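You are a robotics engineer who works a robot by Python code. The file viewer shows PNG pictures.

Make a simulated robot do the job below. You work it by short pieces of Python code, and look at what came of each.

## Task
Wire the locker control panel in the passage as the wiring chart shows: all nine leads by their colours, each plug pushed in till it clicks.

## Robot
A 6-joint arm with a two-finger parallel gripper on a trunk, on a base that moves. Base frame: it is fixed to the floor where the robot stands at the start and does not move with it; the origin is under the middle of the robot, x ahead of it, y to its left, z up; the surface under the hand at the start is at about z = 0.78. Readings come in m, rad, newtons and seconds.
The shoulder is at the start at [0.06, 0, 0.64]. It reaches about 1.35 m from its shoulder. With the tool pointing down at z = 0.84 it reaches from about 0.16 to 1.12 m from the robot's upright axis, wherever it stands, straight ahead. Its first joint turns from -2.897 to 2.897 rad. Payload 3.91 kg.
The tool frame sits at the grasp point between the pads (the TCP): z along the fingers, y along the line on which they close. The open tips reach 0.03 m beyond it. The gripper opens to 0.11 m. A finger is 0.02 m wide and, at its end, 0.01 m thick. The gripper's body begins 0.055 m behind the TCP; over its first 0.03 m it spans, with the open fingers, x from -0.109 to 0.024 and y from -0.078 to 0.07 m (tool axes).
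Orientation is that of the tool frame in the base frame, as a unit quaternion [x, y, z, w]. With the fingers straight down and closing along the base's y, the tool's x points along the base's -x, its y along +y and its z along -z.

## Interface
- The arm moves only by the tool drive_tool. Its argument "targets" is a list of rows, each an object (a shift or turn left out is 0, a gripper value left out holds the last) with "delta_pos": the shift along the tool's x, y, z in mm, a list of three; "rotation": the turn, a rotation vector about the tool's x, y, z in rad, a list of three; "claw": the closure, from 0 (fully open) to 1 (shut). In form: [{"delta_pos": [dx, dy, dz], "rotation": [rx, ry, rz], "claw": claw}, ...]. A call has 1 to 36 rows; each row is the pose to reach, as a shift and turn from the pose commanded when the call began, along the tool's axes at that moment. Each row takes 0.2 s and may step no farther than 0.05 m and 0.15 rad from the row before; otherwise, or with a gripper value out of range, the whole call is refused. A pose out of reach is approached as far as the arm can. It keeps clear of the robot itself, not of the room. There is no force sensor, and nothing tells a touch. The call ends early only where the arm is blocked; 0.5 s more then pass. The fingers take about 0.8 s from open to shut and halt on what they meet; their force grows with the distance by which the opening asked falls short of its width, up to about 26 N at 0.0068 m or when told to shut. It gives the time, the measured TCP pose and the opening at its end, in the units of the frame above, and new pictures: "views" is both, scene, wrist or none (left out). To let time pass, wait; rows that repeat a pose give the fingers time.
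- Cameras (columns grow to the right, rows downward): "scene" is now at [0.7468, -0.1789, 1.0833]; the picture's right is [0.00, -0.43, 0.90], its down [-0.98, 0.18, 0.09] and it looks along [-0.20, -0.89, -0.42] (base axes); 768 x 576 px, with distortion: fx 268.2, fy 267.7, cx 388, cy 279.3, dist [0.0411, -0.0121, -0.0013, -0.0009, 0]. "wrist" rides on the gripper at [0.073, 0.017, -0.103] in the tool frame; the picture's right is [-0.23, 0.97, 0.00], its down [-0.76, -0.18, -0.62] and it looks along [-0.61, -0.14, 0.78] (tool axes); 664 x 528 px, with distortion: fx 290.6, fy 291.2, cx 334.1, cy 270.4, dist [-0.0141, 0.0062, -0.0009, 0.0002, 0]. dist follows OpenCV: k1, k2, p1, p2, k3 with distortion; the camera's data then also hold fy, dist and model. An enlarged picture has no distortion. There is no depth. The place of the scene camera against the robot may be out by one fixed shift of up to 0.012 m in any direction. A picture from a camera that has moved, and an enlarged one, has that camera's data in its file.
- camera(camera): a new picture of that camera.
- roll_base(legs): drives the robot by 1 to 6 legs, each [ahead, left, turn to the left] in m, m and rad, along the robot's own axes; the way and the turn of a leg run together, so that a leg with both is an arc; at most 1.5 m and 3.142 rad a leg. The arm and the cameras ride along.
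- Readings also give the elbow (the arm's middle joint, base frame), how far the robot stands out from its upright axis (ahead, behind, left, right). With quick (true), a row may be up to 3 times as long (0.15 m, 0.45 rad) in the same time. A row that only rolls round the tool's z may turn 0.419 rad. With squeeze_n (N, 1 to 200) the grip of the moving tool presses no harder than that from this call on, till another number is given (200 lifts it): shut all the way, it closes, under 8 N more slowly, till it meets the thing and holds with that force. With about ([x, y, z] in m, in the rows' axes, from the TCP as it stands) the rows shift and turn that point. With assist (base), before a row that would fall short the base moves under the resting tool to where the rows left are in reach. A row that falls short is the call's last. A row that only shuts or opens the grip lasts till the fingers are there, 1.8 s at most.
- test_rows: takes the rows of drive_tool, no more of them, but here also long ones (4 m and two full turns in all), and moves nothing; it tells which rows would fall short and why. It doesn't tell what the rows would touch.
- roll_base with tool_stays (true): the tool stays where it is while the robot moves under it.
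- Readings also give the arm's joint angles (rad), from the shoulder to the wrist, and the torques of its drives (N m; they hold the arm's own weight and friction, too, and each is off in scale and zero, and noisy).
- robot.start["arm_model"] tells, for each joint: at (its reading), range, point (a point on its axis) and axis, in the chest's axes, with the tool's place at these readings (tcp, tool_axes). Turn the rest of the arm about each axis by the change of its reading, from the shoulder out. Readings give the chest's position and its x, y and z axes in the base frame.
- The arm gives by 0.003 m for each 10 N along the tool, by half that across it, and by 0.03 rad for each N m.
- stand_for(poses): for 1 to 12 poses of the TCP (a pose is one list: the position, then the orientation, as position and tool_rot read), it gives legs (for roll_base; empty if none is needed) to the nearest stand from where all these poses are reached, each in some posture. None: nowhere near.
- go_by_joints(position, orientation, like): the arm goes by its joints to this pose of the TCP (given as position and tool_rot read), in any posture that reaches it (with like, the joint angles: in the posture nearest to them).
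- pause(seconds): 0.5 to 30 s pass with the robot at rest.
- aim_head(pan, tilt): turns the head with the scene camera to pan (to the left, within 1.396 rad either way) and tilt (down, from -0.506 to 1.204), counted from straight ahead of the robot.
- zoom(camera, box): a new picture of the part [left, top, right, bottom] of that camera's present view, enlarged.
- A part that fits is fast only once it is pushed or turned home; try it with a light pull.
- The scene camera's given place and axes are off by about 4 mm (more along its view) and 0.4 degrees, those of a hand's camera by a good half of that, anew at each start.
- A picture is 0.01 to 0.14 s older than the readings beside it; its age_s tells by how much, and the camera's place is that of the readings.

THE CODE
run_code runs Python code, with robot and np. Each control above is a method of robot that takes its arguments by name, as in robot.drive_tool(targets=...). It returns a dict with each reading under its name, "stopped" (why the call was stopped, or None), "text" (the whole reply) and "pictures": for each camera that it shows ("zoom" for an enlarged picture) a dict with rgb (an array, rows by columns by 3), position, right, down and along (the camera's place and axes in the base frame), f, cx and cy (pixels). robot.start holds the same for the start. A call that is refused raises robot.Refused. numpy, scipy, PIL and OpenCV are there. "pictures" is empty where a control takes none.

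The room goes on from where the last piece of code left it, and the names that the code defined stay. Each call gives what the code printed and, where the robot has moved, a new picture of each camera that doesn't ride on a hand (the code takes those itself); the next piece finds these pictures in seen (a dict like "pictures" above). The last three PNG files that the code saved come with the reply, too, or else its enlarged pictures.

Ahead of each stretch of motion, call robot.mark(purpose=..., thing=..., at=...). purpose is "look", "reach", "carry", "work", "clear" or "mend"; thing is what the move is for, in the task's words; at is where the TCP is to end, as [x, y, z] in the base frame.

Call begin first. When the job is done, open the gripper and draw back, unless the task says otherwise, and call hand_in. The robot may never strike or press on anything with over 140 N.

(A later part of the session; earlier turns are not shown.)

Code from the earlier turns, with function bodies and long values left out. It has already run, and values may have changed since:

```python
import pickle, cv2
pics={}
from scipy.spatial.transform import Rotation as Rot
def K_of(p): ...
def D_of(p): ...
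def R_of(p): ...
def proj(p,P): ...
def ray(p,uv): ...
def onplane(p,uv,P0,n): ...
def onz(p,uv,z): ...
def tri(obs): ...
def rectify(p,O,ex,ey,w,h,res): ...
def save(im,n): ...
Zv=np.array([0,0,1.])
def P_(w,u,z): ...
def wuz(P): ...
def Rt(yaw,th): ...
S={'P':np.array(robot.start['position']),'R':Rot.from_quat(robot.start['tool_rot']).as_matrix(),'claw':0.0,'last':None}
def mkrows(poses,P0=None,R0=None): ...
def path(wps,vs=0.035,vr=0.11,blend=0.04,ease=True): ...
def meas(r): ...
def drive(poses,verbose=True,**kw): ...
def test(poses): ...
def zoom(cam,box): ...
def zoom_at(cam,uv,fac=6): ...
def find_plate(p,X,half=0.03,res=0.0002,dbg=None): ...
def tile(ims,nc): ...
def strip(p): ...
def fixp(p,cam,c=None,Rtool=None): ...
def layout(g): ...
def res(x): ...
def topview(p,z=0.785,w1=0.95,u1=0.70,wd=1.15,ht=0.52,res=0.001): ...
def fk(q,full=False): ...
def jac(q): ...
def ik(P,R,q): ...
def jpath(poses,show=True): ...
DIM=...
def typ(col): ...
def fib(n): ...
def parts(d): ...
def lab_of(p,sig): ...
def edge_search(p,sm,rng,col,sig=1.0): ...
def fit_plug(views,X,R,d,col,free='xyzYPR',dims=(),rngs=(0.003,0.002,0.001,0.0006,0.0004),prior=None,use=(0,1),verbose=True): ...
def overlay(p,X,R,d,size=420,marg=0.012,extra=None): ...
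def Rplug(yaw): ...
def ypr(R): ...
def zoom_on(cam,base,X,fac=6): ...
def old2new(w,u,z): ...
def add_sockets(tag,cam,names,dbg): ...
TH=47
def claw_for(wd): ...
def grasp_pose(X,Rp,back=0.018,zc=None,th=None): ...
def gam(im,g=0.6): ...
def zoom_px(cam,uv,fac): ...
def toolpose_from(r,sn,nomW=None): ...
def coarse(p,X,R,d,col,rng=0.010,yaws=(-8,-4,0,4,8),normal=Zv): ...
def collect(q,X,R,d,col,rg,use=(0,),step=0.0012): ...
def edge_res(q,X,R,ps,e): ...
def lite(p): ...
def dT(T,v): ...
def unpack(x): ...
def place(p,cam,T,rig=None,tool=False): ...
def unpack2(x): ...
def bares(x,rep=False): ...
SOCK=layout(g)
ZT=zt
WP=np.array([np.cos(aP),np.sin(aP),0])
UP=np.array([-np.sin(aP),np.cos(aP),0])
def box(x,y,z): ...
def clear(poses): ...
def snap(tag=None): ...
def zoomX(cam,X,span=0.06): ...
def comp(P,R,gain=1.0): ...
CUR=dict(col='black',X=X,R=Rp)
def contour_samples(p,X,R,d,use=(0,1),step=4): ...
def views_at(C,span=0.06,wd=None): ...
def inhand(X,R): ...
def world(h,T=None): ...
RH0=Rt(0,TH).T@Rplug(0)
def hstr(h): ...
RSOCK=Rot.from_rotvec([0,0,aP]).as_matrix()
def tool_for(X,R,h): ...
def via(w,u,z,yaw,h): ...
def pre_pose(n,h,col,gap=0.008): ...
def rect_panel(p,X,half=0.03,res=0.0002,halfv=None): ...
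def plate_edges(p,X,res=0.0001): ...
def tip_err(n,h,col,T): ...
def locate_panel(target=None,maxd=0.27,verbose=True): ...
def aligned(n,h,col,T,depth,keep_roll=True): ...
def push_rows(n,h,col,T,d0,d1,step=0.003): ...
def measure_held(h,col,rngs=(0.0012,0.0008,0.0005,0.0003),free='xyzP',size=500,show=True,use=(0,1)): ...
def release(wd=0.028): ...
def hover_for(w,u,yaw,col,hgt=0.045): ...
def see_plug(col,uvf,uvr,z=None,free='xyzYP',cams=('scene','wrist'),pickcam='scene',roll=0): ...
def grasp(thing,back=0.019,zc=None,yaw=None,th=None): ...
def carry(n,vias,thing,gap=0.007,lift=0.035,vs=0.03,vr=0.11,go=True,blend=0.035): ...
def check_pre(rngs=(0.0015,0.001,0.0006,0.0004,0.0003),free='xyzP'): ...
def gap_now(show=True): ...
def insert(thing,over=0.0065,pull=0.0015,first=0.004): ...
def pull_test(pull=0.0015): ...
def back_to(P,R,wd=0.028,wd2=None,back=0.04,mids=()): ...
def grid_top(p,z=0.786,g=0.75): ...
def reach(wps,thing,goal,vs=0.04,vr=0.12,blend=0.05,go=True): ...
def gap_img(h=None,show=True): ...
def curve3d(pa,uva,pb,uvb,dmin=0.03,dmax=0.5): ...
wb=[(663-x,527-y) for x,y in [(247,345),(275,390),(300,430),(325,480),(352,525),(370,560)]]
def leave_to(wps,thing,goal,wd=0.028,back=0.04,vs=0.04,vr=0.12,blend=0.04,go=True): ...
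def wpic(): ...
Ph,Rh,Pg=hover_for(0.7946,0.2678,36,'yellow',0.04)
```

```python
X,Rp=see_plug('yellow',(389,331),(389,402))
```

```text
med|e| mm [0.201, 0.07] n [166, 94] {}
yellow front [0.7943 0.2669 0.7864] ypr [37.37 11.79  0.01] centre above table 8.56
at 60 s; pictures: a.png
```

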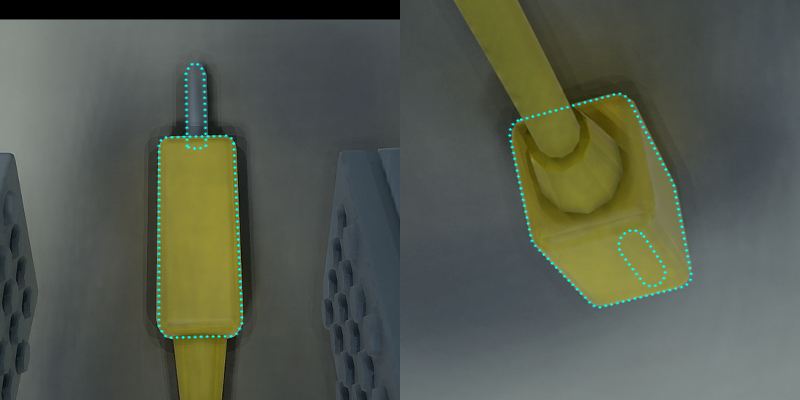

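```python
def flat_h(X,Rp,T):
    "plug pose in the hand once the pads have squared it"
    R=T[1].T@Rp; ax=R[:,0]*[1,0,1]; ax/=np.linalg.norm(ax); Rh=np.array([ax,[0,1,0],np.cross(ax,[0,1,0])]).T
    C=T[1].T@(X-Rp[:,0]*0.019-T[0])*[1,0,1]; return C+ax*0.019,Rh
def grasp(thing,back=0.019,zc=None,yaw=None,th=None,pose=None,check=False):
    col=CUR['col']; X,Rp=CUR['X'],CUR['R']
    if pose is None:
        Rq,Xq=Rp,X
        if yaw is not None:
            C=X-Rp[:,0]*0.0137; Rq=Rplug(yaw); Xq=C+Rq[:,0]*0.0137
        Pg,Rg=grasp_pose(Xq,Rq,back=back,zc=ZT+0.0009 if zc is None else zc,th=th)
    else: Pg,Rg=pose
    Pc,Rc=comp(Pg,Rg); Pm=Pc+[0,0,min(0.022,0.6*(S['P'][2]-Pc[2]))]
    pp=path([(Pm,Rc),(Pc,Rc)],vs=0.02,blend=0.01); jpath(pp,False); clear(pp)
    robot.mark(purpose='reach',thing=thing,at=Pg.tolist())
    r=drive(pp+[(Pc,Rc,1.0)]); snap()
    h=flat_h(X,Rp,S['T']); print('expected',hstr(h),'width',r['width'],'W',DIM[typ(col)]['W'])
    if check: h,vs=measure_held(h,col,rngs=(0.003,0.002,0.0012,0.0008,0.0005))
    CUR['h']=h; return h
h=grasp('yellow lead, first plug',zc=ZT+0.002,check=True); wpic()
```

```text
clear mm: {'fingers': {'table': 1}, 'cam': {'table': 29}}
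t 61.6 wuz [0.7656 0.2457 0.811 ] err mm [-1.9  0.3  1.8] rot err [0.006  0.0028 0.0048] width 0.0108 q [0.199, 0.133, 0.0, 2.035, 1.025, 0.37, -1.297]
expected in hand mm [-6.64  0.   41.78]  ypr [-0.   11.73 -0.  ] width 0.0108 W 0.0114
  med|e| mm [0.143, 0.032] n [91, 33] {}
in hand mm [-7.04 -0.22 41.38]  ypr [-0.    8.09 -0.  ]
at 62 s; pictures: scene, a.png, w.png
```

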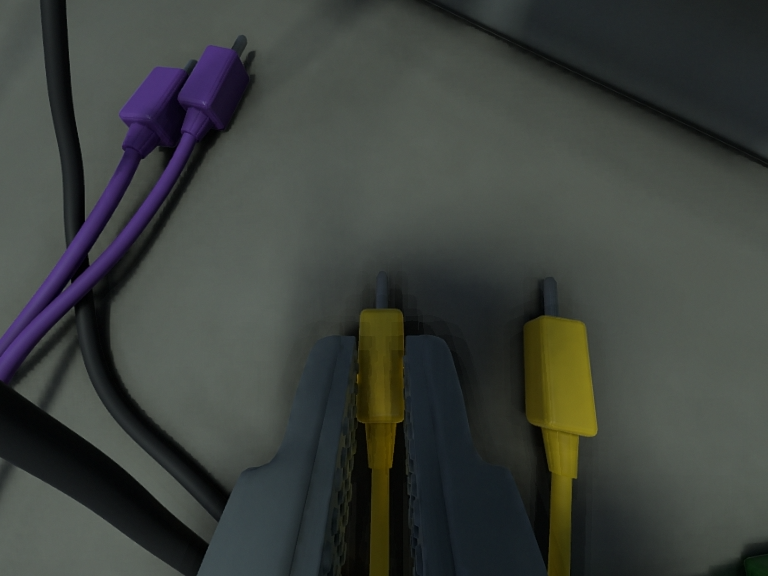

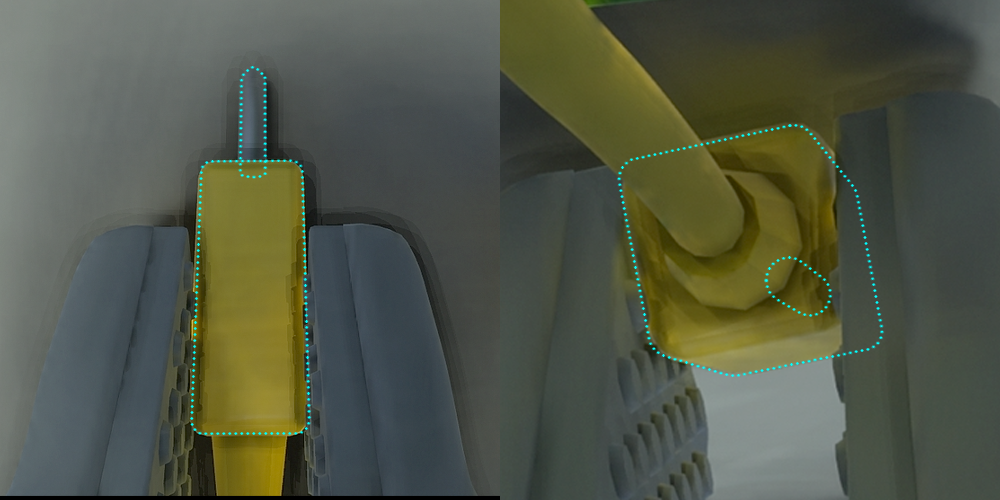

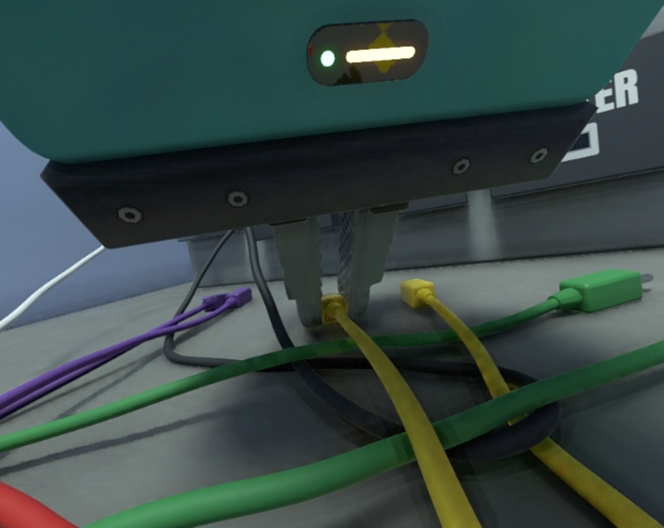

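```python
carry('B',[(0.76,0.30,0.935,25),(0.78,0.43,0.985,8)],'yellow lead plug to DOOR B',lift=0.05); wpic()
```

```text
rows 16 end q [-0.23  0.32  1.49 -0.89  0.68  1.17] margin [2.62 1.45 0.55 1.91 1.32 1.78] max step [0.06 0.06 0.06 0.38 0.08 0.44] min|q6| 0.24
clear mm: {'fingers': {'panel': 28}}
every row is in reach
t 65.3 wuz [0.8384 0.4899 0.986 ] err mm [-0.6  1.2  1.8] rot err [ 0.0061 -0.0038  0.0018] width 0.0108 q [-0.234, 0.305, 0.0, 1.504, -0.895, 0.682, 1.178]
  med|e| mm [0.106, 0.023] n [87, 33] {}
in hand mm [-6.85 -0.1  41.5 ]  ypr [-0.    7.86  0.  ]
   scene B off [-0.34  0.56] size 20.92 18.91 q 1.0 ok
   wrist SCAN off [ 0.5  -0.09] size 21.17 19.2 q 1.0 ok
  pose corr mm [-0.4   0.4   0.09] mrad [-0.3  0.  -0.8] n 2 max res 0.1
  tip to socket mm (in, left, up) [-7.31  1.43 -0.01] ypr [ 0.04 -0.42  0.36]
at 66 s; pictures: scene, a.png, w.png
```

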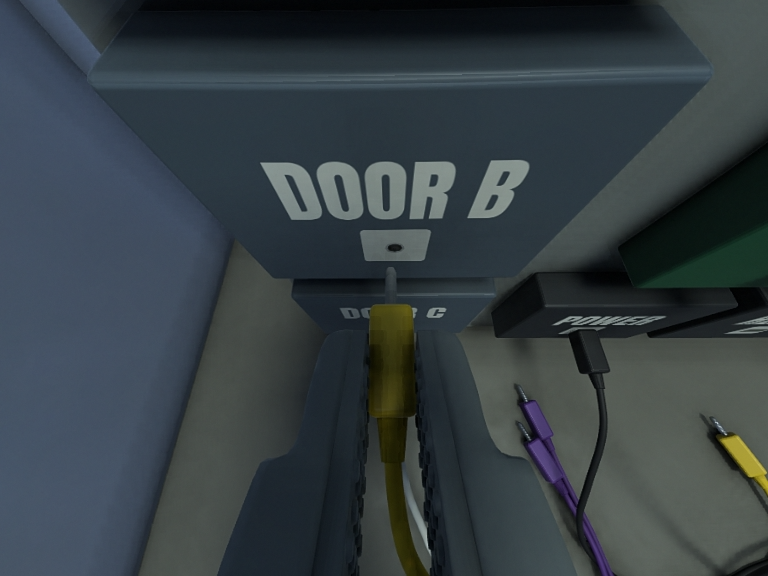

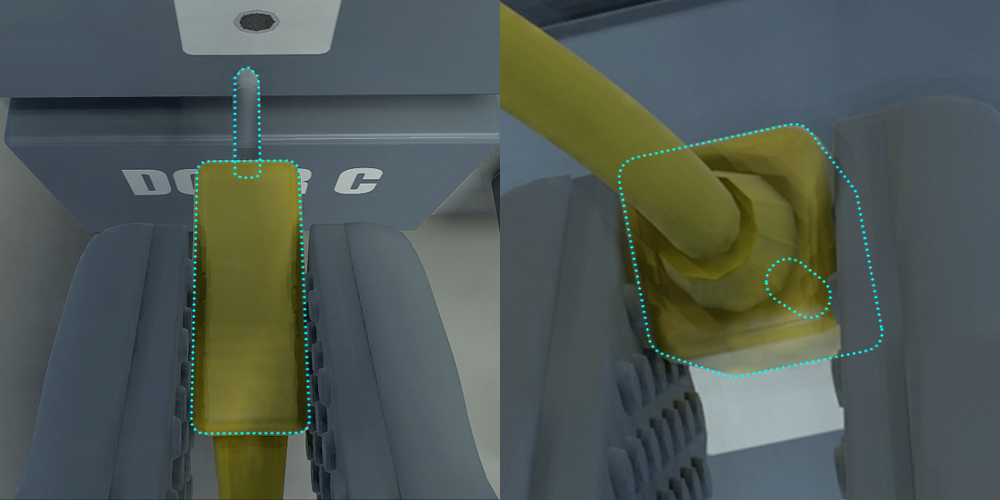

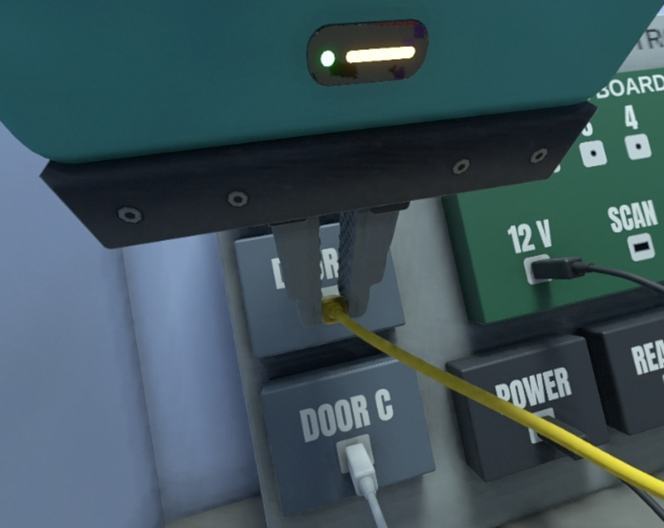

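```python
def gap_now(show=True):
    n,col=CUR['n'],CUR['col']; snap(); h,vs=measure_held(CUR['h'],col,rngs=(0.0008,0.0005,0.0003),use=(0,),show=False)
    T=locate_panel(None,verbose=False); e=tip_err(n,h,col,T); g_=DIM[typ(col)]['pl']*1000-e[0]
    print('  GAP mm',round(g_,2),'torques',S['last']['joint torques']); CUR['hl'],CUR['Tl']=h,T
    if abs(ypr(world(h)[1])[2])<6: gap_img(h,show)
    return g_
insert('yellow lead plug into DOOR B')
```

```text
t 67.4 wuz [0.8475 0.4892 0.987 ] err mm [-3.   1.8  2.4] rot err [ 0.0052 -0.0022  0.0008] width 0.0108 q [-0.222, 0.319, 0.0, 1.48, -0.866, 0.682, 1.143]
  lag mm 2.39
NOT ENTERED?
  med|e| mm [0.11, 0.029] n [48, 33] {}
in hand mm [-6.89 -0.08 41.47]  ypr [0.   7.77 0.  ]
  pose corr mm [0.15 0.46 0.06] mrad [ 0.1 -0.1  0.2] n 1 max res 0.1
  tip to socket mm (in, left, up) [3.2  0.01 0.34] ypr [0.12 0.03 0.35]
  GAP mm 10.8 torques [0.72, -42.69, -0.46, -19.93, -0.75, -0.35, -0.18]
  face ahead of the plug body, mm (left, right): [[-1.65, -1.95], [-1.2, -1.65, -2.0]]
at 67 s; pictures: scene, g.png
```

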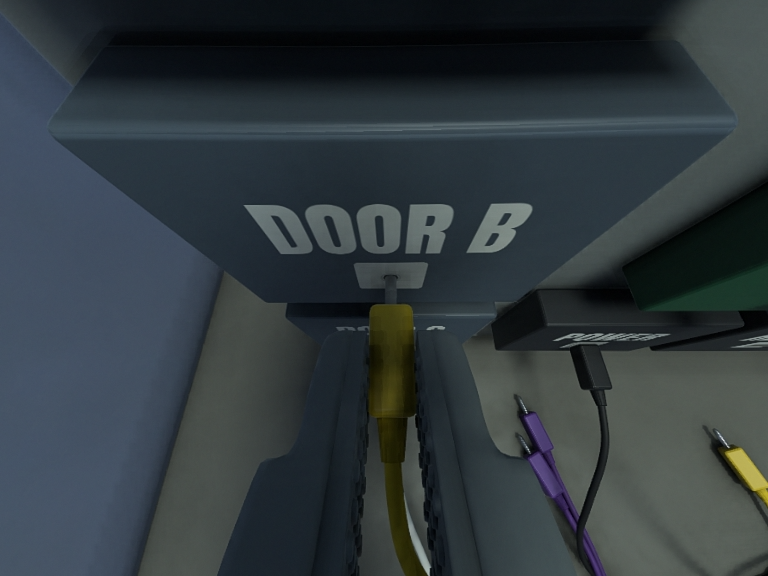

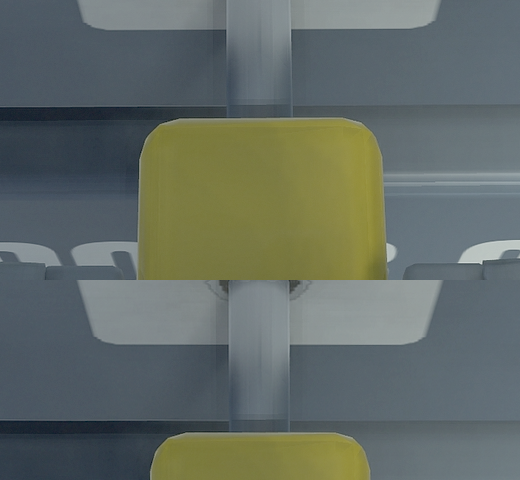

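```python
def push_home(frm,over=0.0065,pull=0.0018):
    A_=CUR['A']; home=DIM[typ(CUR['col'])]['pl']-0.0003; k=int(np.ceil((home+over-frm)/0.004))
    r=drive([(A_[0]+WP*dd,A_[1],None) for dd in np.linspace(frm,home+over,k+1)[1:]]); g_=gap_now()
    if g_>0.9: print('NOT HOME'); return False
    return pull_test(pull)
def insert(thing,over=0.0065,pull=0.0018,first=0.005):
    n,col,h,T=CUR['n'],CUR['col'],CUR['h'],CUR['T']; pl=DIM[typ(col)]['pl']
    A_=aligned(n,h,col,T,0.0); CUR['A']=A_
    robot.mark(purpose='work',thing=thing,at=(A_[0]+WP*pl+T[0]-S['P']).tolist())
    r=drive([(A_[0]+WP*dd,A_[1],None) for dd in(-0.0035,-0.001,0.002,first)])
    X,R=world(h,meas(r)); dep=(X+R[:,0]*pl-SOCK[n])@WP; print('  depth by reading mm',round(dep*1000,2))
    if dep<0.0022 or r['stopped']: print('NOT ENTERED?'); gap_now(); return False
    return push_home(first,over,pull)
push_home(0.004)
```

```text
t 68.7 wuz [0.8595 0.4892 0.9879] err mm [-7.2  1.8  3.3] rot err [0.0033 0.0066 0.0007] width 0.0108 q [-0.213, 0.339, 0.0, 1.45, -0.841, 0.689, 1.115]
  med|e| mm [0.093, 0.032] n [50, 32] {}
in hand mm [-6.89 -0.15 41.41]  ypr [-0.    7.61 -0.  ]
  pose corr mm [0. 0. 0.] mrad [0. 0. 0.] n 0 max res None
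  tip to socket mm (in, left, up) [14.53 -0.32  0.79] ypr [0.01 0.37 0.22]
  GAP mm -0.53 torques [4.75, -41.75, 0.93, -24.91, -2.17, -2.15, -0.15]
  face ahead of the plug body, mm (left, right): [[0.1], [0.1]]
t 69.3 wuz [0.8594 0.488  0.9863] err mm [1.1 0.6 1.7] rot err [ 0.0064 -0.0083  0.0053] width 0.0108 q [-0.216, 0.332, 0.0, 1.464, -0.867, 0.675, 1.138]
  med|e| mm [0.093, 0.035] n [48, 32] {}
in hand mm [-6.89 -0.12 41.4 ]  ypr [0.   7.61 0.  ]
  pose corr mm [0. 0. 0.] mrad [0. 0. 0.] n 0 max res None
  tip to socket mm (in, left, up) [14.39 -0.42  0.39] ypr [ 0.23 -0.46  0.37]
  GAP mm -0.39 torques [0.21, -44.02, 0.04, -18.44, 0.01, 0.44, -0.24]
  face ahead of the plug body, mm (left, right): [[0.15], [0.2]]
DONE B
at 69 s; pictures: scene, g.png
```

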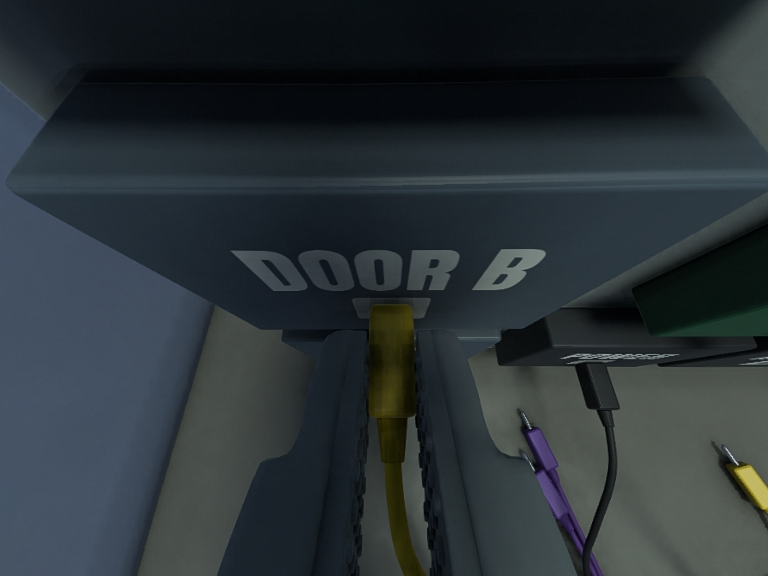

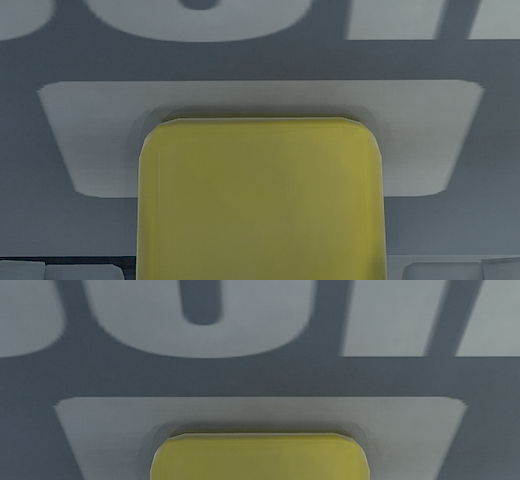

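```python
def over(w,u,z,yaw,wd2=0.07,mids=(),box=(110,150,600,520)):
    r=back_to(P_(w,u,z),Rt(yaw,TH),wd2=wd2,mids=mids); snap(); wpic()
    if box: zz=zoom('scene',box); S['z']=place(zz,'scene',S['T']); save(gam(zz['rgb'],0.75),'a.png')
over(0.70,0.21,0.975,15)
```

```text
rows 11 end q [ 0.13 -0.1   1.98 -0.04  0.45  0.05] margin [2.64 1.37 0.59 2.01 1.31 1.87] max step [0.05 0.05 0.07 0.14 0.05 0.18] min|q6| 0.44
clear mm: {}
t 72.8 wuz [0.6997 0.2094 0.9754] err mm [-0.3 -0.6  0.4] rot err [0.0037 0.003  0.0016] width 0.0697 q [0.131, -0.11, 0.0, 1.977, -0.023, 0.452, 0.038]
at 73 s; pictures: scene, w.png, a.png
```

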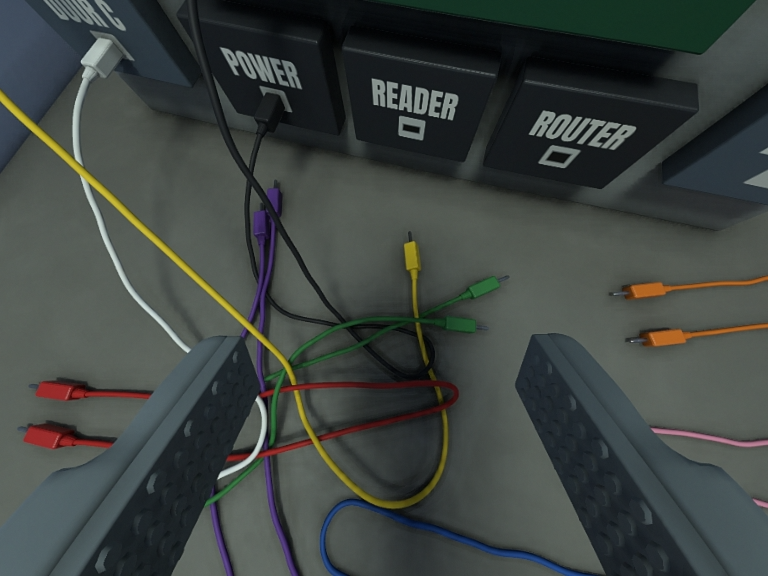

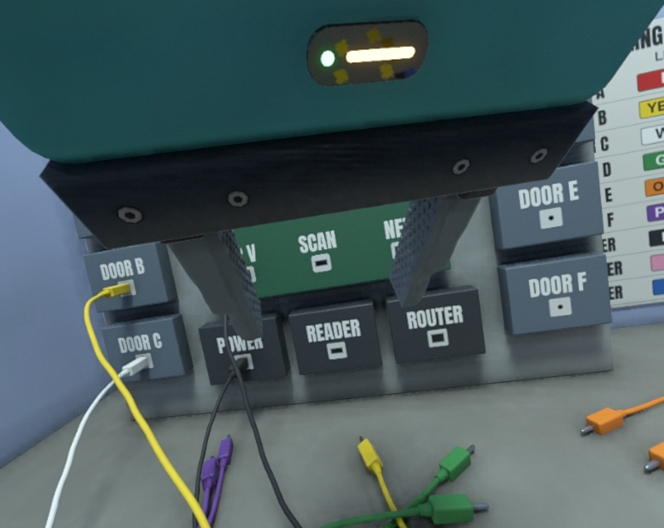

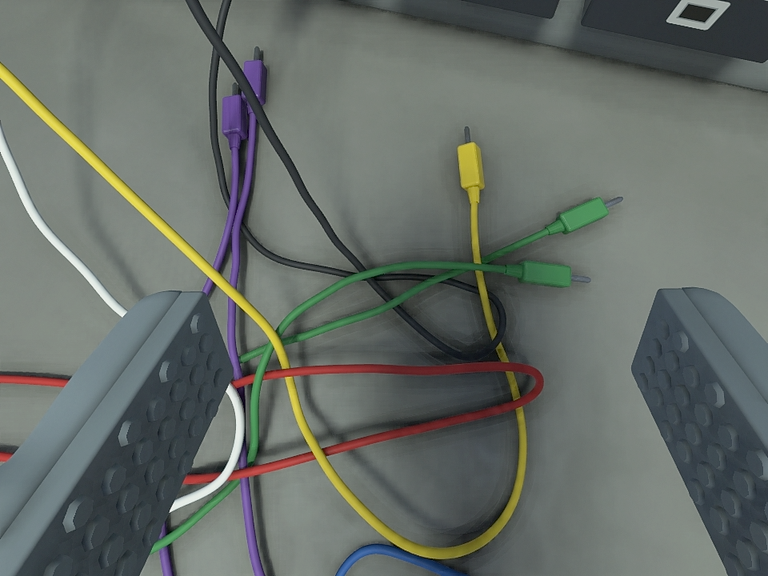

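```python
def wuv(x,y): return (663-x,527-y)
def see_plug2(col,sf,sr,wf,wr,free='xyzYPR',roll=0):
    "picks of the axis' front and rear end (body) in the head and wrist pictures"
    sn=S['snap']; d=DIM[typ(col)]
    a,ea=tri([(sn['scene'],np.array(sf,float)),(sn['wrist'],np.array(wf,float))]); b,eb=tri([(sn['scene'],np.array(sr,float)),(sn['wrist'],np.array(wr,float))])
    print('picks',wuz(a),wuz(b),np.linalg.norm(a-b),ea,eb)
    ax=(a-b)/np.linalg.norm(a-b); y=np.cross(Zv,ax); y/=np.linalg.norm(y); R=np.array([ax,y,np.cross(ax,y)]).T@Rot.from_rotvec([np.radians(roll),0,0]).as_matrix()
    C=(a+b)/2; X=C+ax*d['L']/2; vs=views_at(C,0.065)
    X,R,_=fit_plug(vs,X,R,d,col,'xyz',rngs=(0.004,0.003),verbose=False,use=(0,))
    best=None
    for dr in((0,30,-30) if 'R' in free and d['round'] else (0,)):
        X2,R2,_=fit_plug(vs,X,R@Rot.from_rotvec([np.radians(dr),0,0]).as_matrix(),d,col,free,rngs=(0.003,0.002,0.0012,0.0008,0.0005),verbose=False)
        sc=np.mean([np.mean(np.minimum(np.abs(edge_res(v,X2,R2,parts(d),collect(v,X2,R2,d,col,0.0012))),0.0006)) for v in vs])
        if best is None or sc<best[0]: best=(sc,X2,R2)
    sc,X,R=best
    if d['round']:
        k=round(ypr(R)[2]/90); R=R@Rot.from_rotvec([-k*np.pi/2,0,0]).as_matrix()
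    print(col,'front',wuz(X),'ypr',ypr(R),'centre above table',round(((X-R[:,0]*d['L']/2)[2]-ZT)*1000,2),'score',round(sc*1000,3))
    save(tile([overlay(v_,X,R,d,400,0.010) for v_ in vs],2),'a.png'); CUR.update(col=col,X=X,R=R); return X,R
X,Rp=see_plug2('green',(476,326),(446,324),wuv(470,509),wuv(431,509))
for n,roll in(('F',-70),('F',-90),('E',-90)):
    hh=(np.array([-0.0068,0,0.041]),RH0); Pq,Rq=tool_for(SOCK[n],RSOCK@Rot.from_rotvec([np.radians(-roll),0,0]).as_matrix(),hh)
    pq=path([(P_(0.70,0.0,0.95),Rt(0,TH)),(Pq,Rq)]); Q=jpath(pq); clear(pq[-1:]); f=fk(Q[-1],True); print(n,roll,'wrist',wuz(f[2][4]))
```

```text
picks [0.769  0.1479 0.782 ] [0.7623 0.1757 0.7907] 0.02992222473944612 [array([-1.2, -0.2]), array([-1.3,  0.6])] [array([-0.9, -0.1]), array([-1. ,  0.4])]
green front [0.7673 0.15   0.7855] ypr [-81.34   9.3   -2.18] centre above table 7.1 score 0.075
rows 19 end q [ 0.68  0.28  1.89  1.7   0.96 -0.83] margin [2.19 1.33 0.52 1.16 1.05 2.16] max step [0.05 0.04 0.02 0.22 0.06 0.15] min|q6| 0.41
clear mm: {'fingers': {'panel': 5}, 'head': {'panel': 1}}
F -70 wrist [ 0.7137 -0.1541  0.9289]
rows 22 end q [ 0.69  0.33  1.93  1.94  1.16 -0.77] margin [2.17 1.33 0.51 0.93 0.85 2.16] max step [0.06 0.04 0.02 0.22 0.06 0.14] min|q6| 0.41
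clear mm: {'fingers': {'panel': 5}, 'palm': {'table': 21}, 'body': {'table': 28}}
F -90 wrist [ 0.7137 -0.164   0.8732]
rows 22 end q [ 0.69  0.25  1.85  1.86  1.11 -0.6 ] margin [2.17 1.33 0.52 1.   0.9  2.31] max step [0.06 0.03 0.02 0.2  0.06 0.13] min|q6| 0.41
clear mm: {'fingers': {'panel': 5}}
E -90 wrist [ 0.7137 -0.164   0.9682]
at 73 s; pictures: a.png
```

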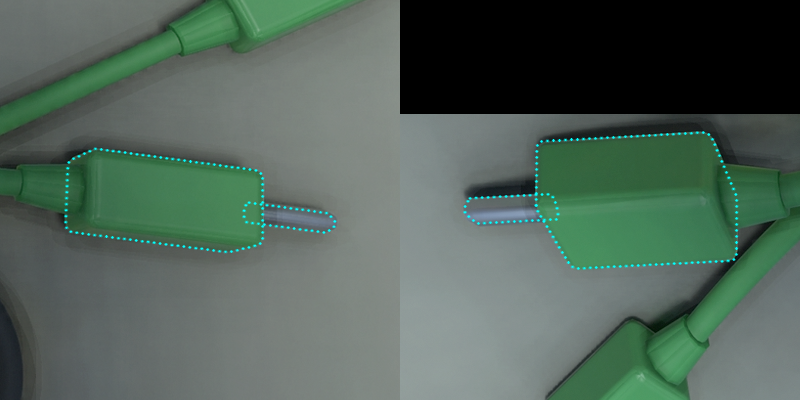

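```python
Pg,Rg=grasp_pose(CUR['X'],CUR['R'],back=0.019,zc=ZT+0.004,th=41); Ph=Pg+[0,0,0.028]
reach([(Ph+P_(-0.01,0,0.05),Rt(-72,42),claw_for(0.021)),(Ph,Rg)],'green lead, first plug',Pg); wpic()
```

```text
rows 16 end q [ 0.02  0.33  1.69 -0.7   1.39  2.04] margin [2.75 1.37 0.59 2.03 0.61 0.96] max step [0.02 0.04 0.03 0.21 0.08 0.28] min|q6| 0.45
clear mm: {}
every row is in reach
t 76.6 wuz [0.7597 0.181  0.8446] err mm [-2.9  0.2  2.7] rot err [ 0.0005 -0.0022  0.0019] width 0.0208 q [0.014, 0.307, 0.0, 1.698, -0.703, 1.393, 2.042]
at 77 s; pictures: scene, w.png
```

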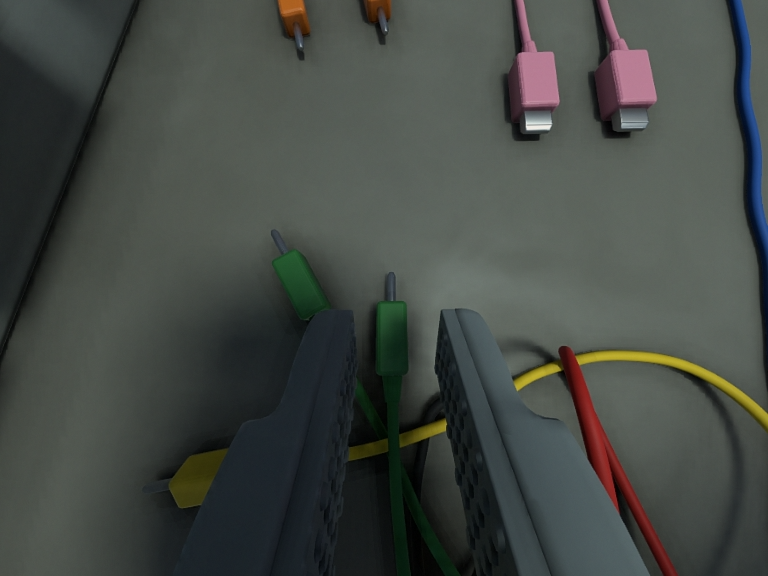

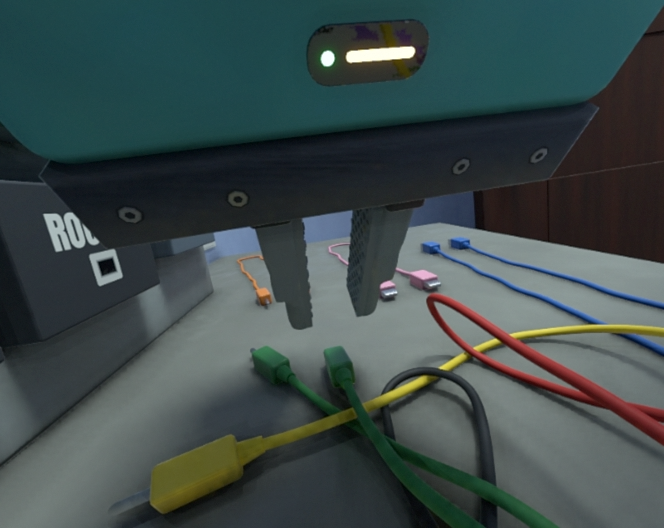

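```python
def refit(col,X,R,free='xyzYPR',rngs=(0.004,0.003,0.002,0.0012,0.0008,0.0005),keep=True):
    d=DIM[typ(col)]; vs=views_at(X-R[:,0]*0.0137,0.065)
    X,R,_=fit_plug(vs,X,R,d,col,'xyz',rngs=rngs[:2],verbose=False,use=(0,))
    X,R,_=fit_plug(vs,X,R,d,col,free,rngs=rngs[1:])
    print(col,'front',wuz(X),'ypr',ypr(R),'centre above table',round(((X-R[:,0]*d['L']/2)[2]-ZT)*1000,2))
    save(tile([overlay(v_,X,R,d,400,0.012) for v_ in vs],2),'a.png')
    if keep: CUR.update(col=col,X=X,R=R)
    return X,R
X,Rp=refit('green',CUR['X'],CUR['R'])
sn=S['snap']
pts=curve3d(sn['scene'],[(358,385),(370,408),(380,428)],sn['wrist'],[wuv(x,y) for x,y in[(295,380),(325,405),(355,428),(400,452)]])
for p_ in pts: print(Rplug(ypr(Rp)[0]).T@(P_(*p_[:3])-X)*1000,p_[2]-ZT,p_[3])
a=onz(sn['scene'],[(292,255),(312,312)],ZT+0.0114); print((a-X)@Rplug(ypr(Rp)[0])*1000)
```

```text
med|e| mm [0.163, 0.078] n [164, 106] {}
green front [0.767  0.1493 0.7863] ypr [-80.54   8.5    1.27] centre above table 7.63
[-31.8608  13.6855  -2.4578] 0.0031448226465711215 0.39597158128821375
[-40.5588   8.9812  -3.0554] 0.0025472515723180544 0.24699649508129606
[-47.8442   5.1326  -3.2761] 0.002326605645001867 0.13809943888619858
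[[19.8305 39.4528  5.7973]
 [-3.189  30.6837  5.7973]]
at 77 s; pictures: a.png
```

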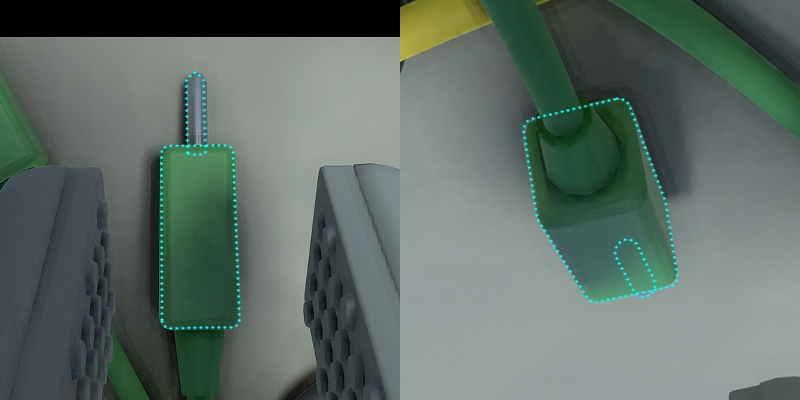

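```python
h=grasp('green lead, first plug',zc=ZT+0.0028,th=41,back=0.0195,check=True); wpic()
```

```text
clear mm: {'fingers': {'table': 1}}
t 78.0 wuz [0.7612 0.181  0.8122] err mm [-2.3  0.5  1.8] rot err [-0.0008 -0.0032  0.0058] width 0.0107 q [0.014, 0.325, 0.0, 1.733, -0.717, 1.346, 2.066]
expected in hand mm [-6.25 -0.   40.43]  ypr [-0.    2.57 -0.  ] width 0.0107 W 0.0114
  med|e| mm [0.069, 0.059] n [83, 35] {}
in hand mm [-6.12  0.03 40.62]  ypr [0.   2.17 0.  ]
at 78 s; pictures: scene, a.png, w.png
```

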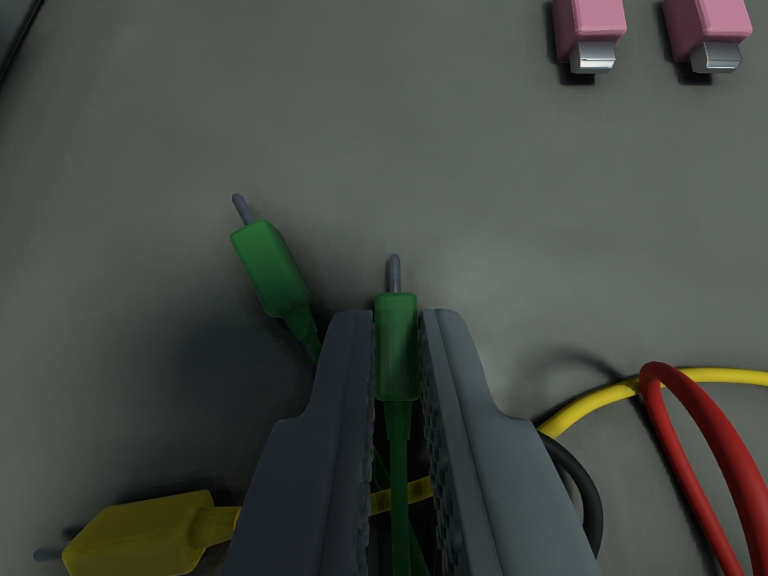

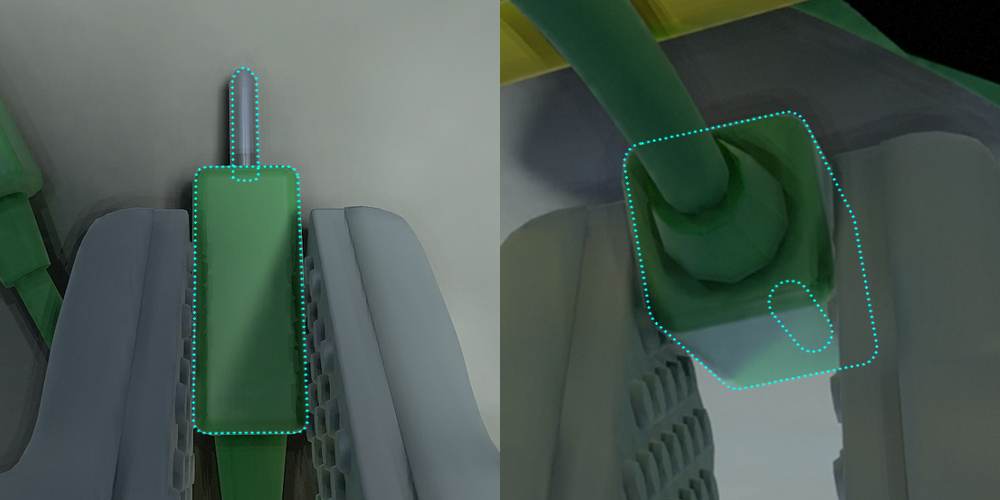

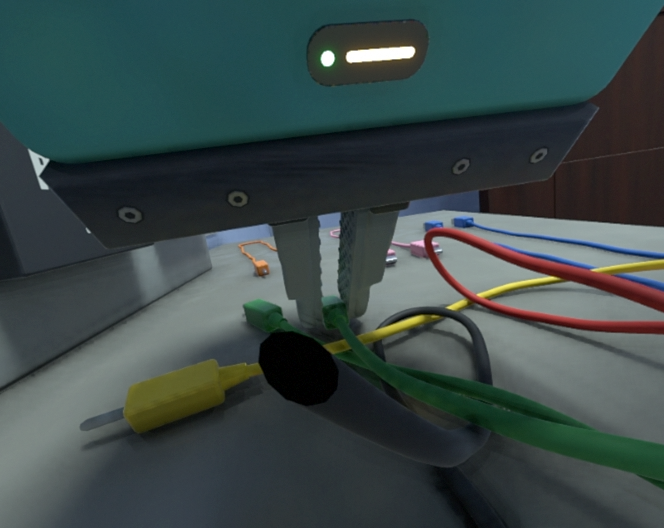

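```python
carry('2',[(0.775,0.19,0.95,-55),(0.815,0.28,1.035,-12)],'green lead plug to board socket 2',lift=0.08); wpic()
```

```text
rows 18 end q [-0.01  0.17  1.53 -0.5   0.69  0.68] margin [2.78 1.56 0.86 1.96 0.58 0.95] max step [0.02 0.03 0.03 0.09 0.07 0.14] min|q6| 0.69
clear mm: {'fingers': {'panel': 26}, 'head': {'panel': 25}}
every row is in reach
t 82.2 wuz [0.8422 0.3059 1.0587] err mm [-0.4 -0.6  1.4] rot err [ 0.0058 -0.0002  0.003 ] width 0.0107 q [-0.003, 0.155, 0.0, 1.539, -0.492, 0.691, 0.675]
  med|e| mm [0.117, 0.038] n [86, 36] {}
in hand mm [-5.94 -0.17 40.55]  ypr [ 0.   2.4 -0. ]
   scene 1 off [-1.69  1.27] size 20.78 18.8 q 0.99 ok
   scene 2 off [-0.93  1.2 ] size 20.91 18.8 q 1.0 ok
   scene 3 off [-0.24  1.14] size 20.72 18.86 q 1.0 ok
   scene 4 off [0.45 1.11] size 20.93 18.82 q 1.0 ok
   scene NET off [1.81 2.16] size 20.8 19.12 q 0.93 ok
   wrist 1 off [-0.94  0.15] size 21.09 19.13 q 1.0 ok
   wrist 4 off [-0.45  0.09] size 21.28 19.18 q 1.0 ok
   wrist 5 off [-0.35  0.05] size 21.11 19.13 q 1.0 ok
   wrist 6 off [-0.24  0.08] size 21.11 19.19 q 1.0 ok
   wrist SCAN off [-0.54  0.39] size 21.1 19.17 q 1.0 ok
   wrist NET off [-0.25  0.39] size 21.08 19.19 q 1.0 ok
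   wrist ROUTER off [-0.05  0.8 ] size 21.13 19.18 q 1.0 ok
  pose corr mm [-0.58  0.89  0.06] mrad [-0.4  0.6 -0.1] n 12 max res 3.3
  tip to socket mm (in, left, up) [-7.42 -0.7  -0.78] ypr [0.08 0.37 0.31]
at 82 s; pictures: scene, a.png, w.png
```

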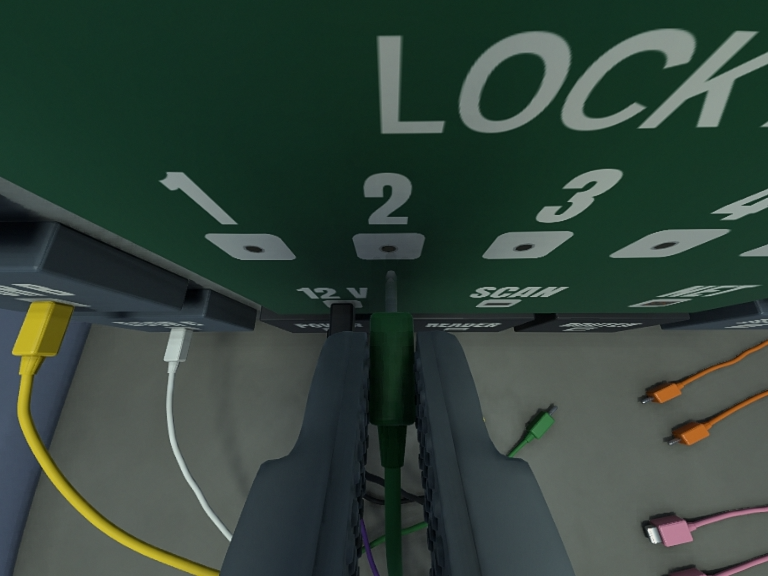

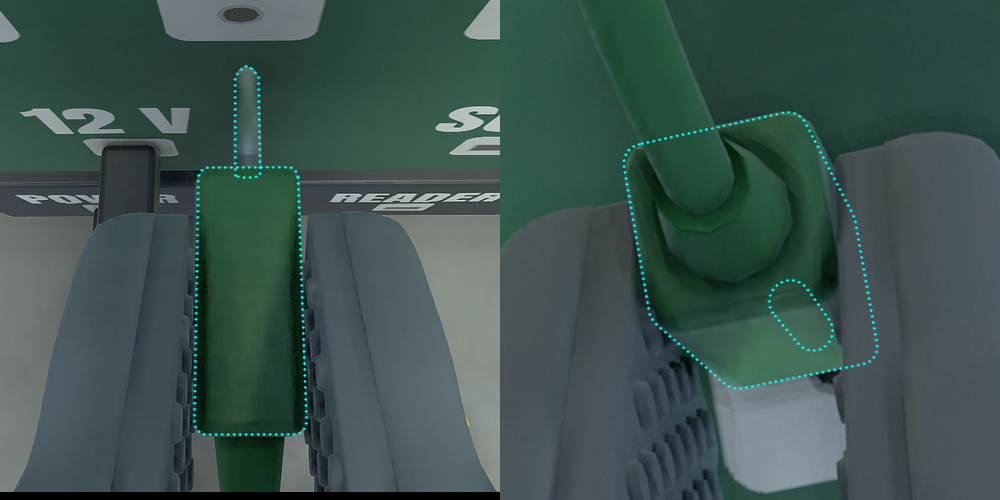

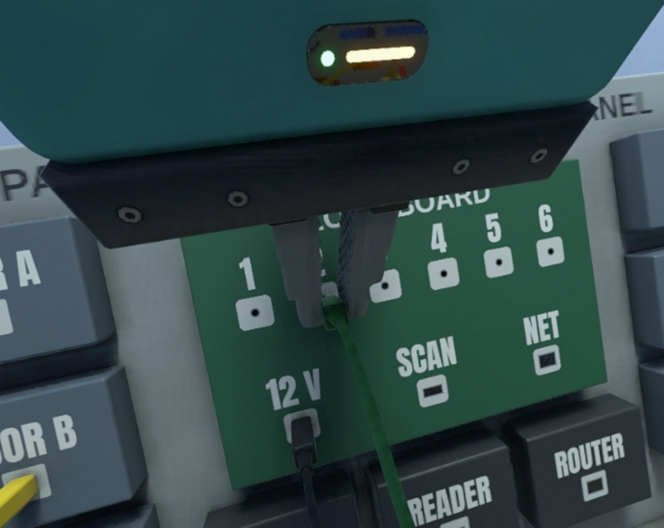

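```python
insert('green lead plug into board socket 2')
```

```text
t 83.6 wuz [0.8518 0.3054 1.0598] err mm [-3.1 -1.9  2.1] rot err [0.0048 0.0061 0.0017] width 0.0107 q [0.0, 0.173, 0.0, 1.517, -0.492, 0.693, 0.674]
  depth by reading mm 2.96
t 84.8 wuz [0.8624 0.3064 1.0595] err mm [-7.7 -0.9  1.8] rot err [0.0014 0.0137 0.0006] width 0.0107 q [0.007, 0.194, 0.0, 1.489, -0.476, 0.703, 0.653]
  med|e| mm [0.085, 0.051] n [39, 35] {}
in hand mm [-5.9  -0.12 40.48]  ypr [-0.   2.3 -0. ]
  pose corr mm [0.19 0.85 0.32] mrad [-0.6  0.4 -0.3] n 13 max res 1.3
  tip to socket mm (in, left, up) [13.63  0.05  0.37] ypr [-0.09  0.64  0.13]
  GAP mm 0.37 torques [2.64, -33.11, -0.73, -25.7, -1.57, -4.13, -0.07]
  face ahead of the plug body, mm (left, right): [[0.15], [0.2]]
t 86.0 wuz [0.862  0.306  1.0588] err mm [ 0.4 -1.3  1.1] rot err [ 0.005   0.0007 -0.0013] width 0.0107 q [0.005, 0.187, 0.0, 1.503, -0.492, 0.686, 0.668]
  med|e| mm [0.063, 0.049] n [39, 36] {}
in hand mm [-5.91 -0.08 40.45]  ypr [-0.    2.26 -0.  ]
  pose corr mm [0.06 0.7  0.22] mrad [ 0.  -1.1  1.7] n 11 max res 1.3
  tip to socket mm (in, left, up) [13.62  0.1   0.49] ypr [-0.01 -0.33  0.3 ]
  GAP mm 0.38 torques [-2.34, -36.48, -0.08, -19.65, -0.33, -0.68, -0.3]
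  face ahead of the plug body, mm (left, right): [[0.2], [0.2]]
DONE 2
at 86 s; pictures: scene, g.png
```

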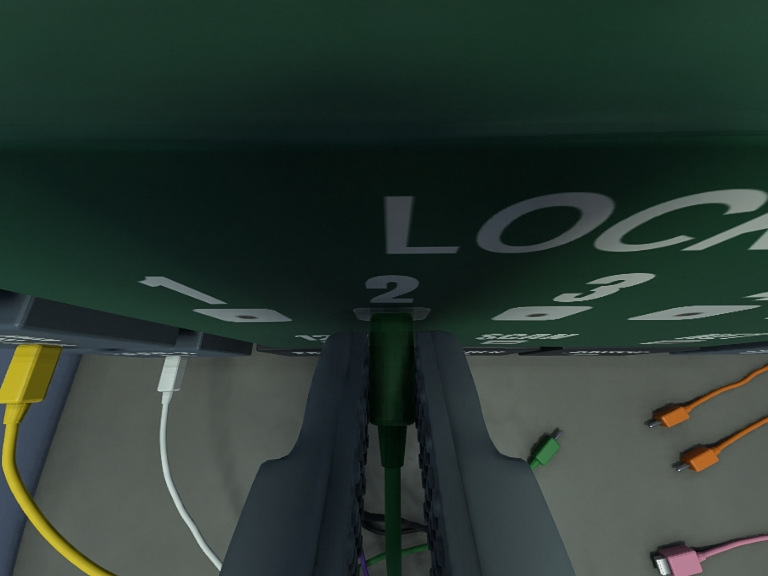

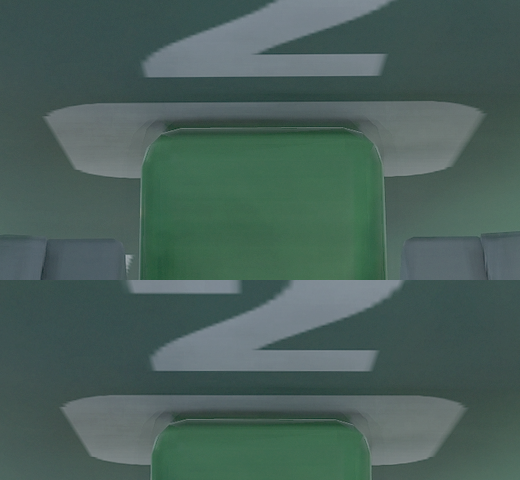

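```python
Ph,Rh,Pg=hover_for(0.822,0.214,17,'yellow',0.04)
leave_to([(P_(0.775,0.215,1.04),Rt(8,TH)),(Ph+P_(-0.01,0,0.05),Rh),(Ph,Rh)],'yellow lead, second plug',Pg); wpic()
```

```text
rows 11 end q [ 0.19  0.11  1.99  0.22  0.23 -0.27] margin [2.67 1.48 0.58 2.37 1.3  2.33] max step [0.04 0.05 0.07 0.1  0.07 0.13] min|q6| 0.23
clear mm: {}
every row is in reach
t 89.5 wuz [0.7881 0.2044 0.8495] err mm [-1.3  0.4  0.1] rot err [0.0033 0.0018 0.0036] width 0.028 q [0.19, 0.099, 0.0, 1.995, 0.257, 0.232, -0.298]
at 89 s; pictures: scene, w.png
```

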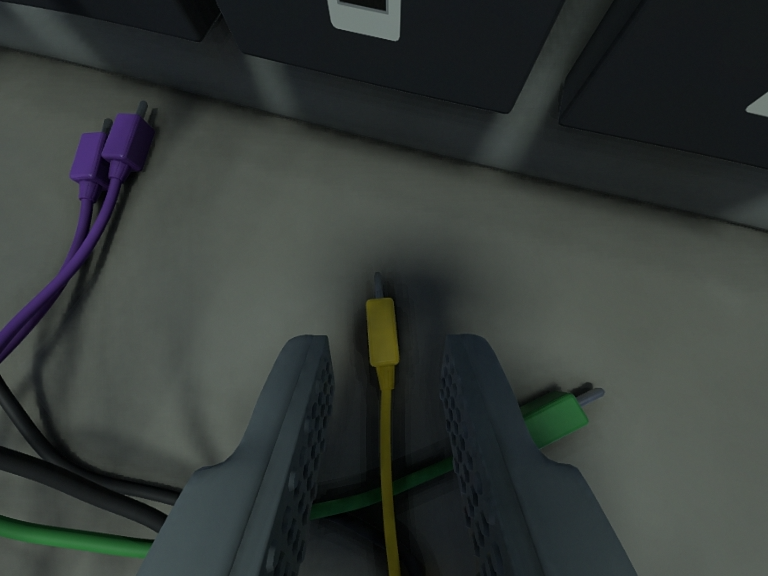

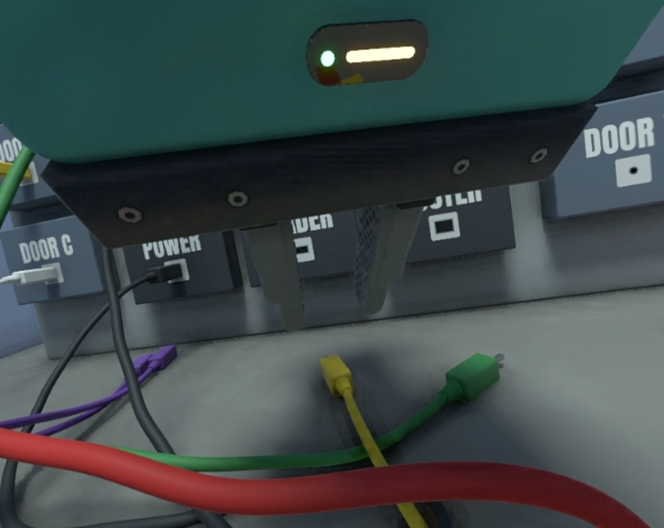

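```python
X,Rp=see_plug('yellow',(380,299),(384,365),free='xyzYPR')
def flatpick(f,r_,cam='scene',H=0.0114):
    a,b=onz(S['snap'][cam],[f,r_],ZT+H); v=wuz(a-b); return wuz(a)[:2],round(float(np.degrees(np.arctan2(v[1],v[0]))),1),round(float(np.linalg.norm(v))*1000,1)
print('P2',flatpick((129,115),(115,158))); print('P1',flatpick((93,134),(82,179))); print('G1',flatpick((581,407),(535,432)))
```

```text
med|e| mm [0.155, 0.068] n [163, 109] {}
yellow front [0.8325 0.2211 0.7859] ypr [22.63  1.92  1.76] centre above table 5.74
P2 (array([0.8875, 0.3728]), 17.0, 26.5)
P1 (array([0.8716, 0.3833]), 22.6, 26.5)
G1 (array([0.8147, 0.1363]), -48.1, 20.1)
at 89 s; pictures: a.png
```

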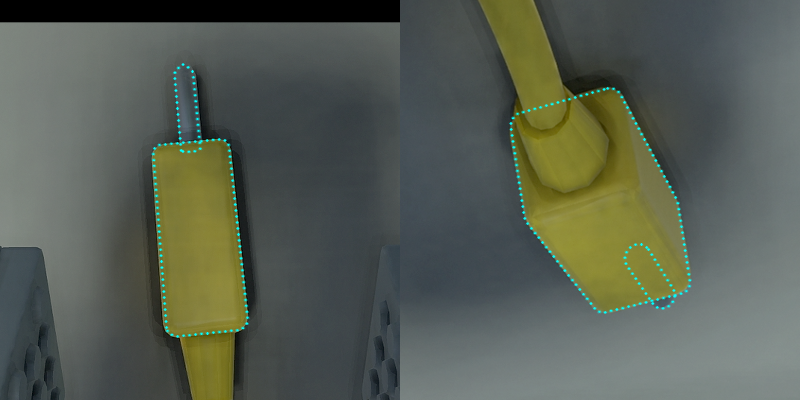

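```python
h=grasp('yellow lead, second plug',zc=ZT+0.0012,check=True)
if abs(S['last']['width']-0.0108)<0.0012:
    carry('1',[(0.81,0.225,0.97,15),(0.815,0.27,1.065,5),(0.835,0.345,1.062,0)],'yellow lead plug to board socket 1',lift=0.06,blend=0.03); wpic()
```

```text
clear mm: {'fingers': {'table': 1}, 'cam': {'table': 29}}
t 91.1 wuz [0.801  0.2076 0.8094] err mm [-0.8 -0.8 -0.5] rot err [ 0.0027 -0.0019 -0.0007] width 0.0111 q [0.209, 0.154, 0.0, 2.007, 0.696, 0.211, -0.813]
expected in hand mm [-5.11  0.   41.56]  ypr [-0.    2.06 -0.  ] width 0.0111 W 0.0114
  med|e| mm [0.107, 0.047] n [88, 42] {}
in hand mm [-5.1  -0.14 41.49]  ypr [-0.    1.31 -0.  ]
rows 16 end q [-0.06  0.21  1.48 -0.52  0.74  0.73] margin [2.66 1.49 0.58 2.26 1.25 2.26] max step [0.04 0.04 0.06 0.12 0.07 0.14] min|q6| 0.23
clear mm: {'fingers': {'panel': 26}, 'head': {'panel': 24}}
every row is in reach
t 94.9 wuz [0.8416 0.3497 1.0616] err mm [-1.3  1.1  2.5] rot err [0.0014 0.002  0.0049] width 0.0111 q [-0.059, 0.192, 0.0, 1.485, -0.52, 0.747, 0.724]
  med|e| mm [0.091, 0.053] n [89, 42] {}
in hand mm [-5.11 -0.13 41.55]  ypr [-0.    1.01 -0.  ]
   scene 1 off [-0.19  0.53] size 21.01 19.09 q 1.0 ok
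   scene 3 off [0.36 0.56] size 20.92 19.09 q 1.0 ok
   scene NET off [1.45 1.31] size 20.91 19.0 q 0.99 ok
   wrist A off [-0.11  0.32] size 21.21 19.2 q 1.0 ok
   wrist 3 off [0.05 0.25] size 21.08 19.26 q 1.0 ok
   wrist 4 off [0.14 0.21] size 21.29 19.2 q 1.0 ok
   wrist 5 off [0.25 0.21] size 21.12 19.21 q 1.0 ok
   wrist 6 off [0.26 0.21] size 21.11 19.21 q 1.0 ok
   wrist SCAN off [0.1  0.35] size 21.18 19.26 q 1.0 ok
   wrist NET off [0.2  0.35] size 21.04 19.27 q 1.0 ok
  pose corr mm [-0.14  0.17 -0.23] mrad [-0.5 -0.1 -0.9] n 10 max res 1.3
  tip to socket mm (in, left, up) [-6.79  0.8  -0.05] ypr [ 0.11 -0.14 -0.02]
at 95 s; pictures: scene, a.png, w.png
```

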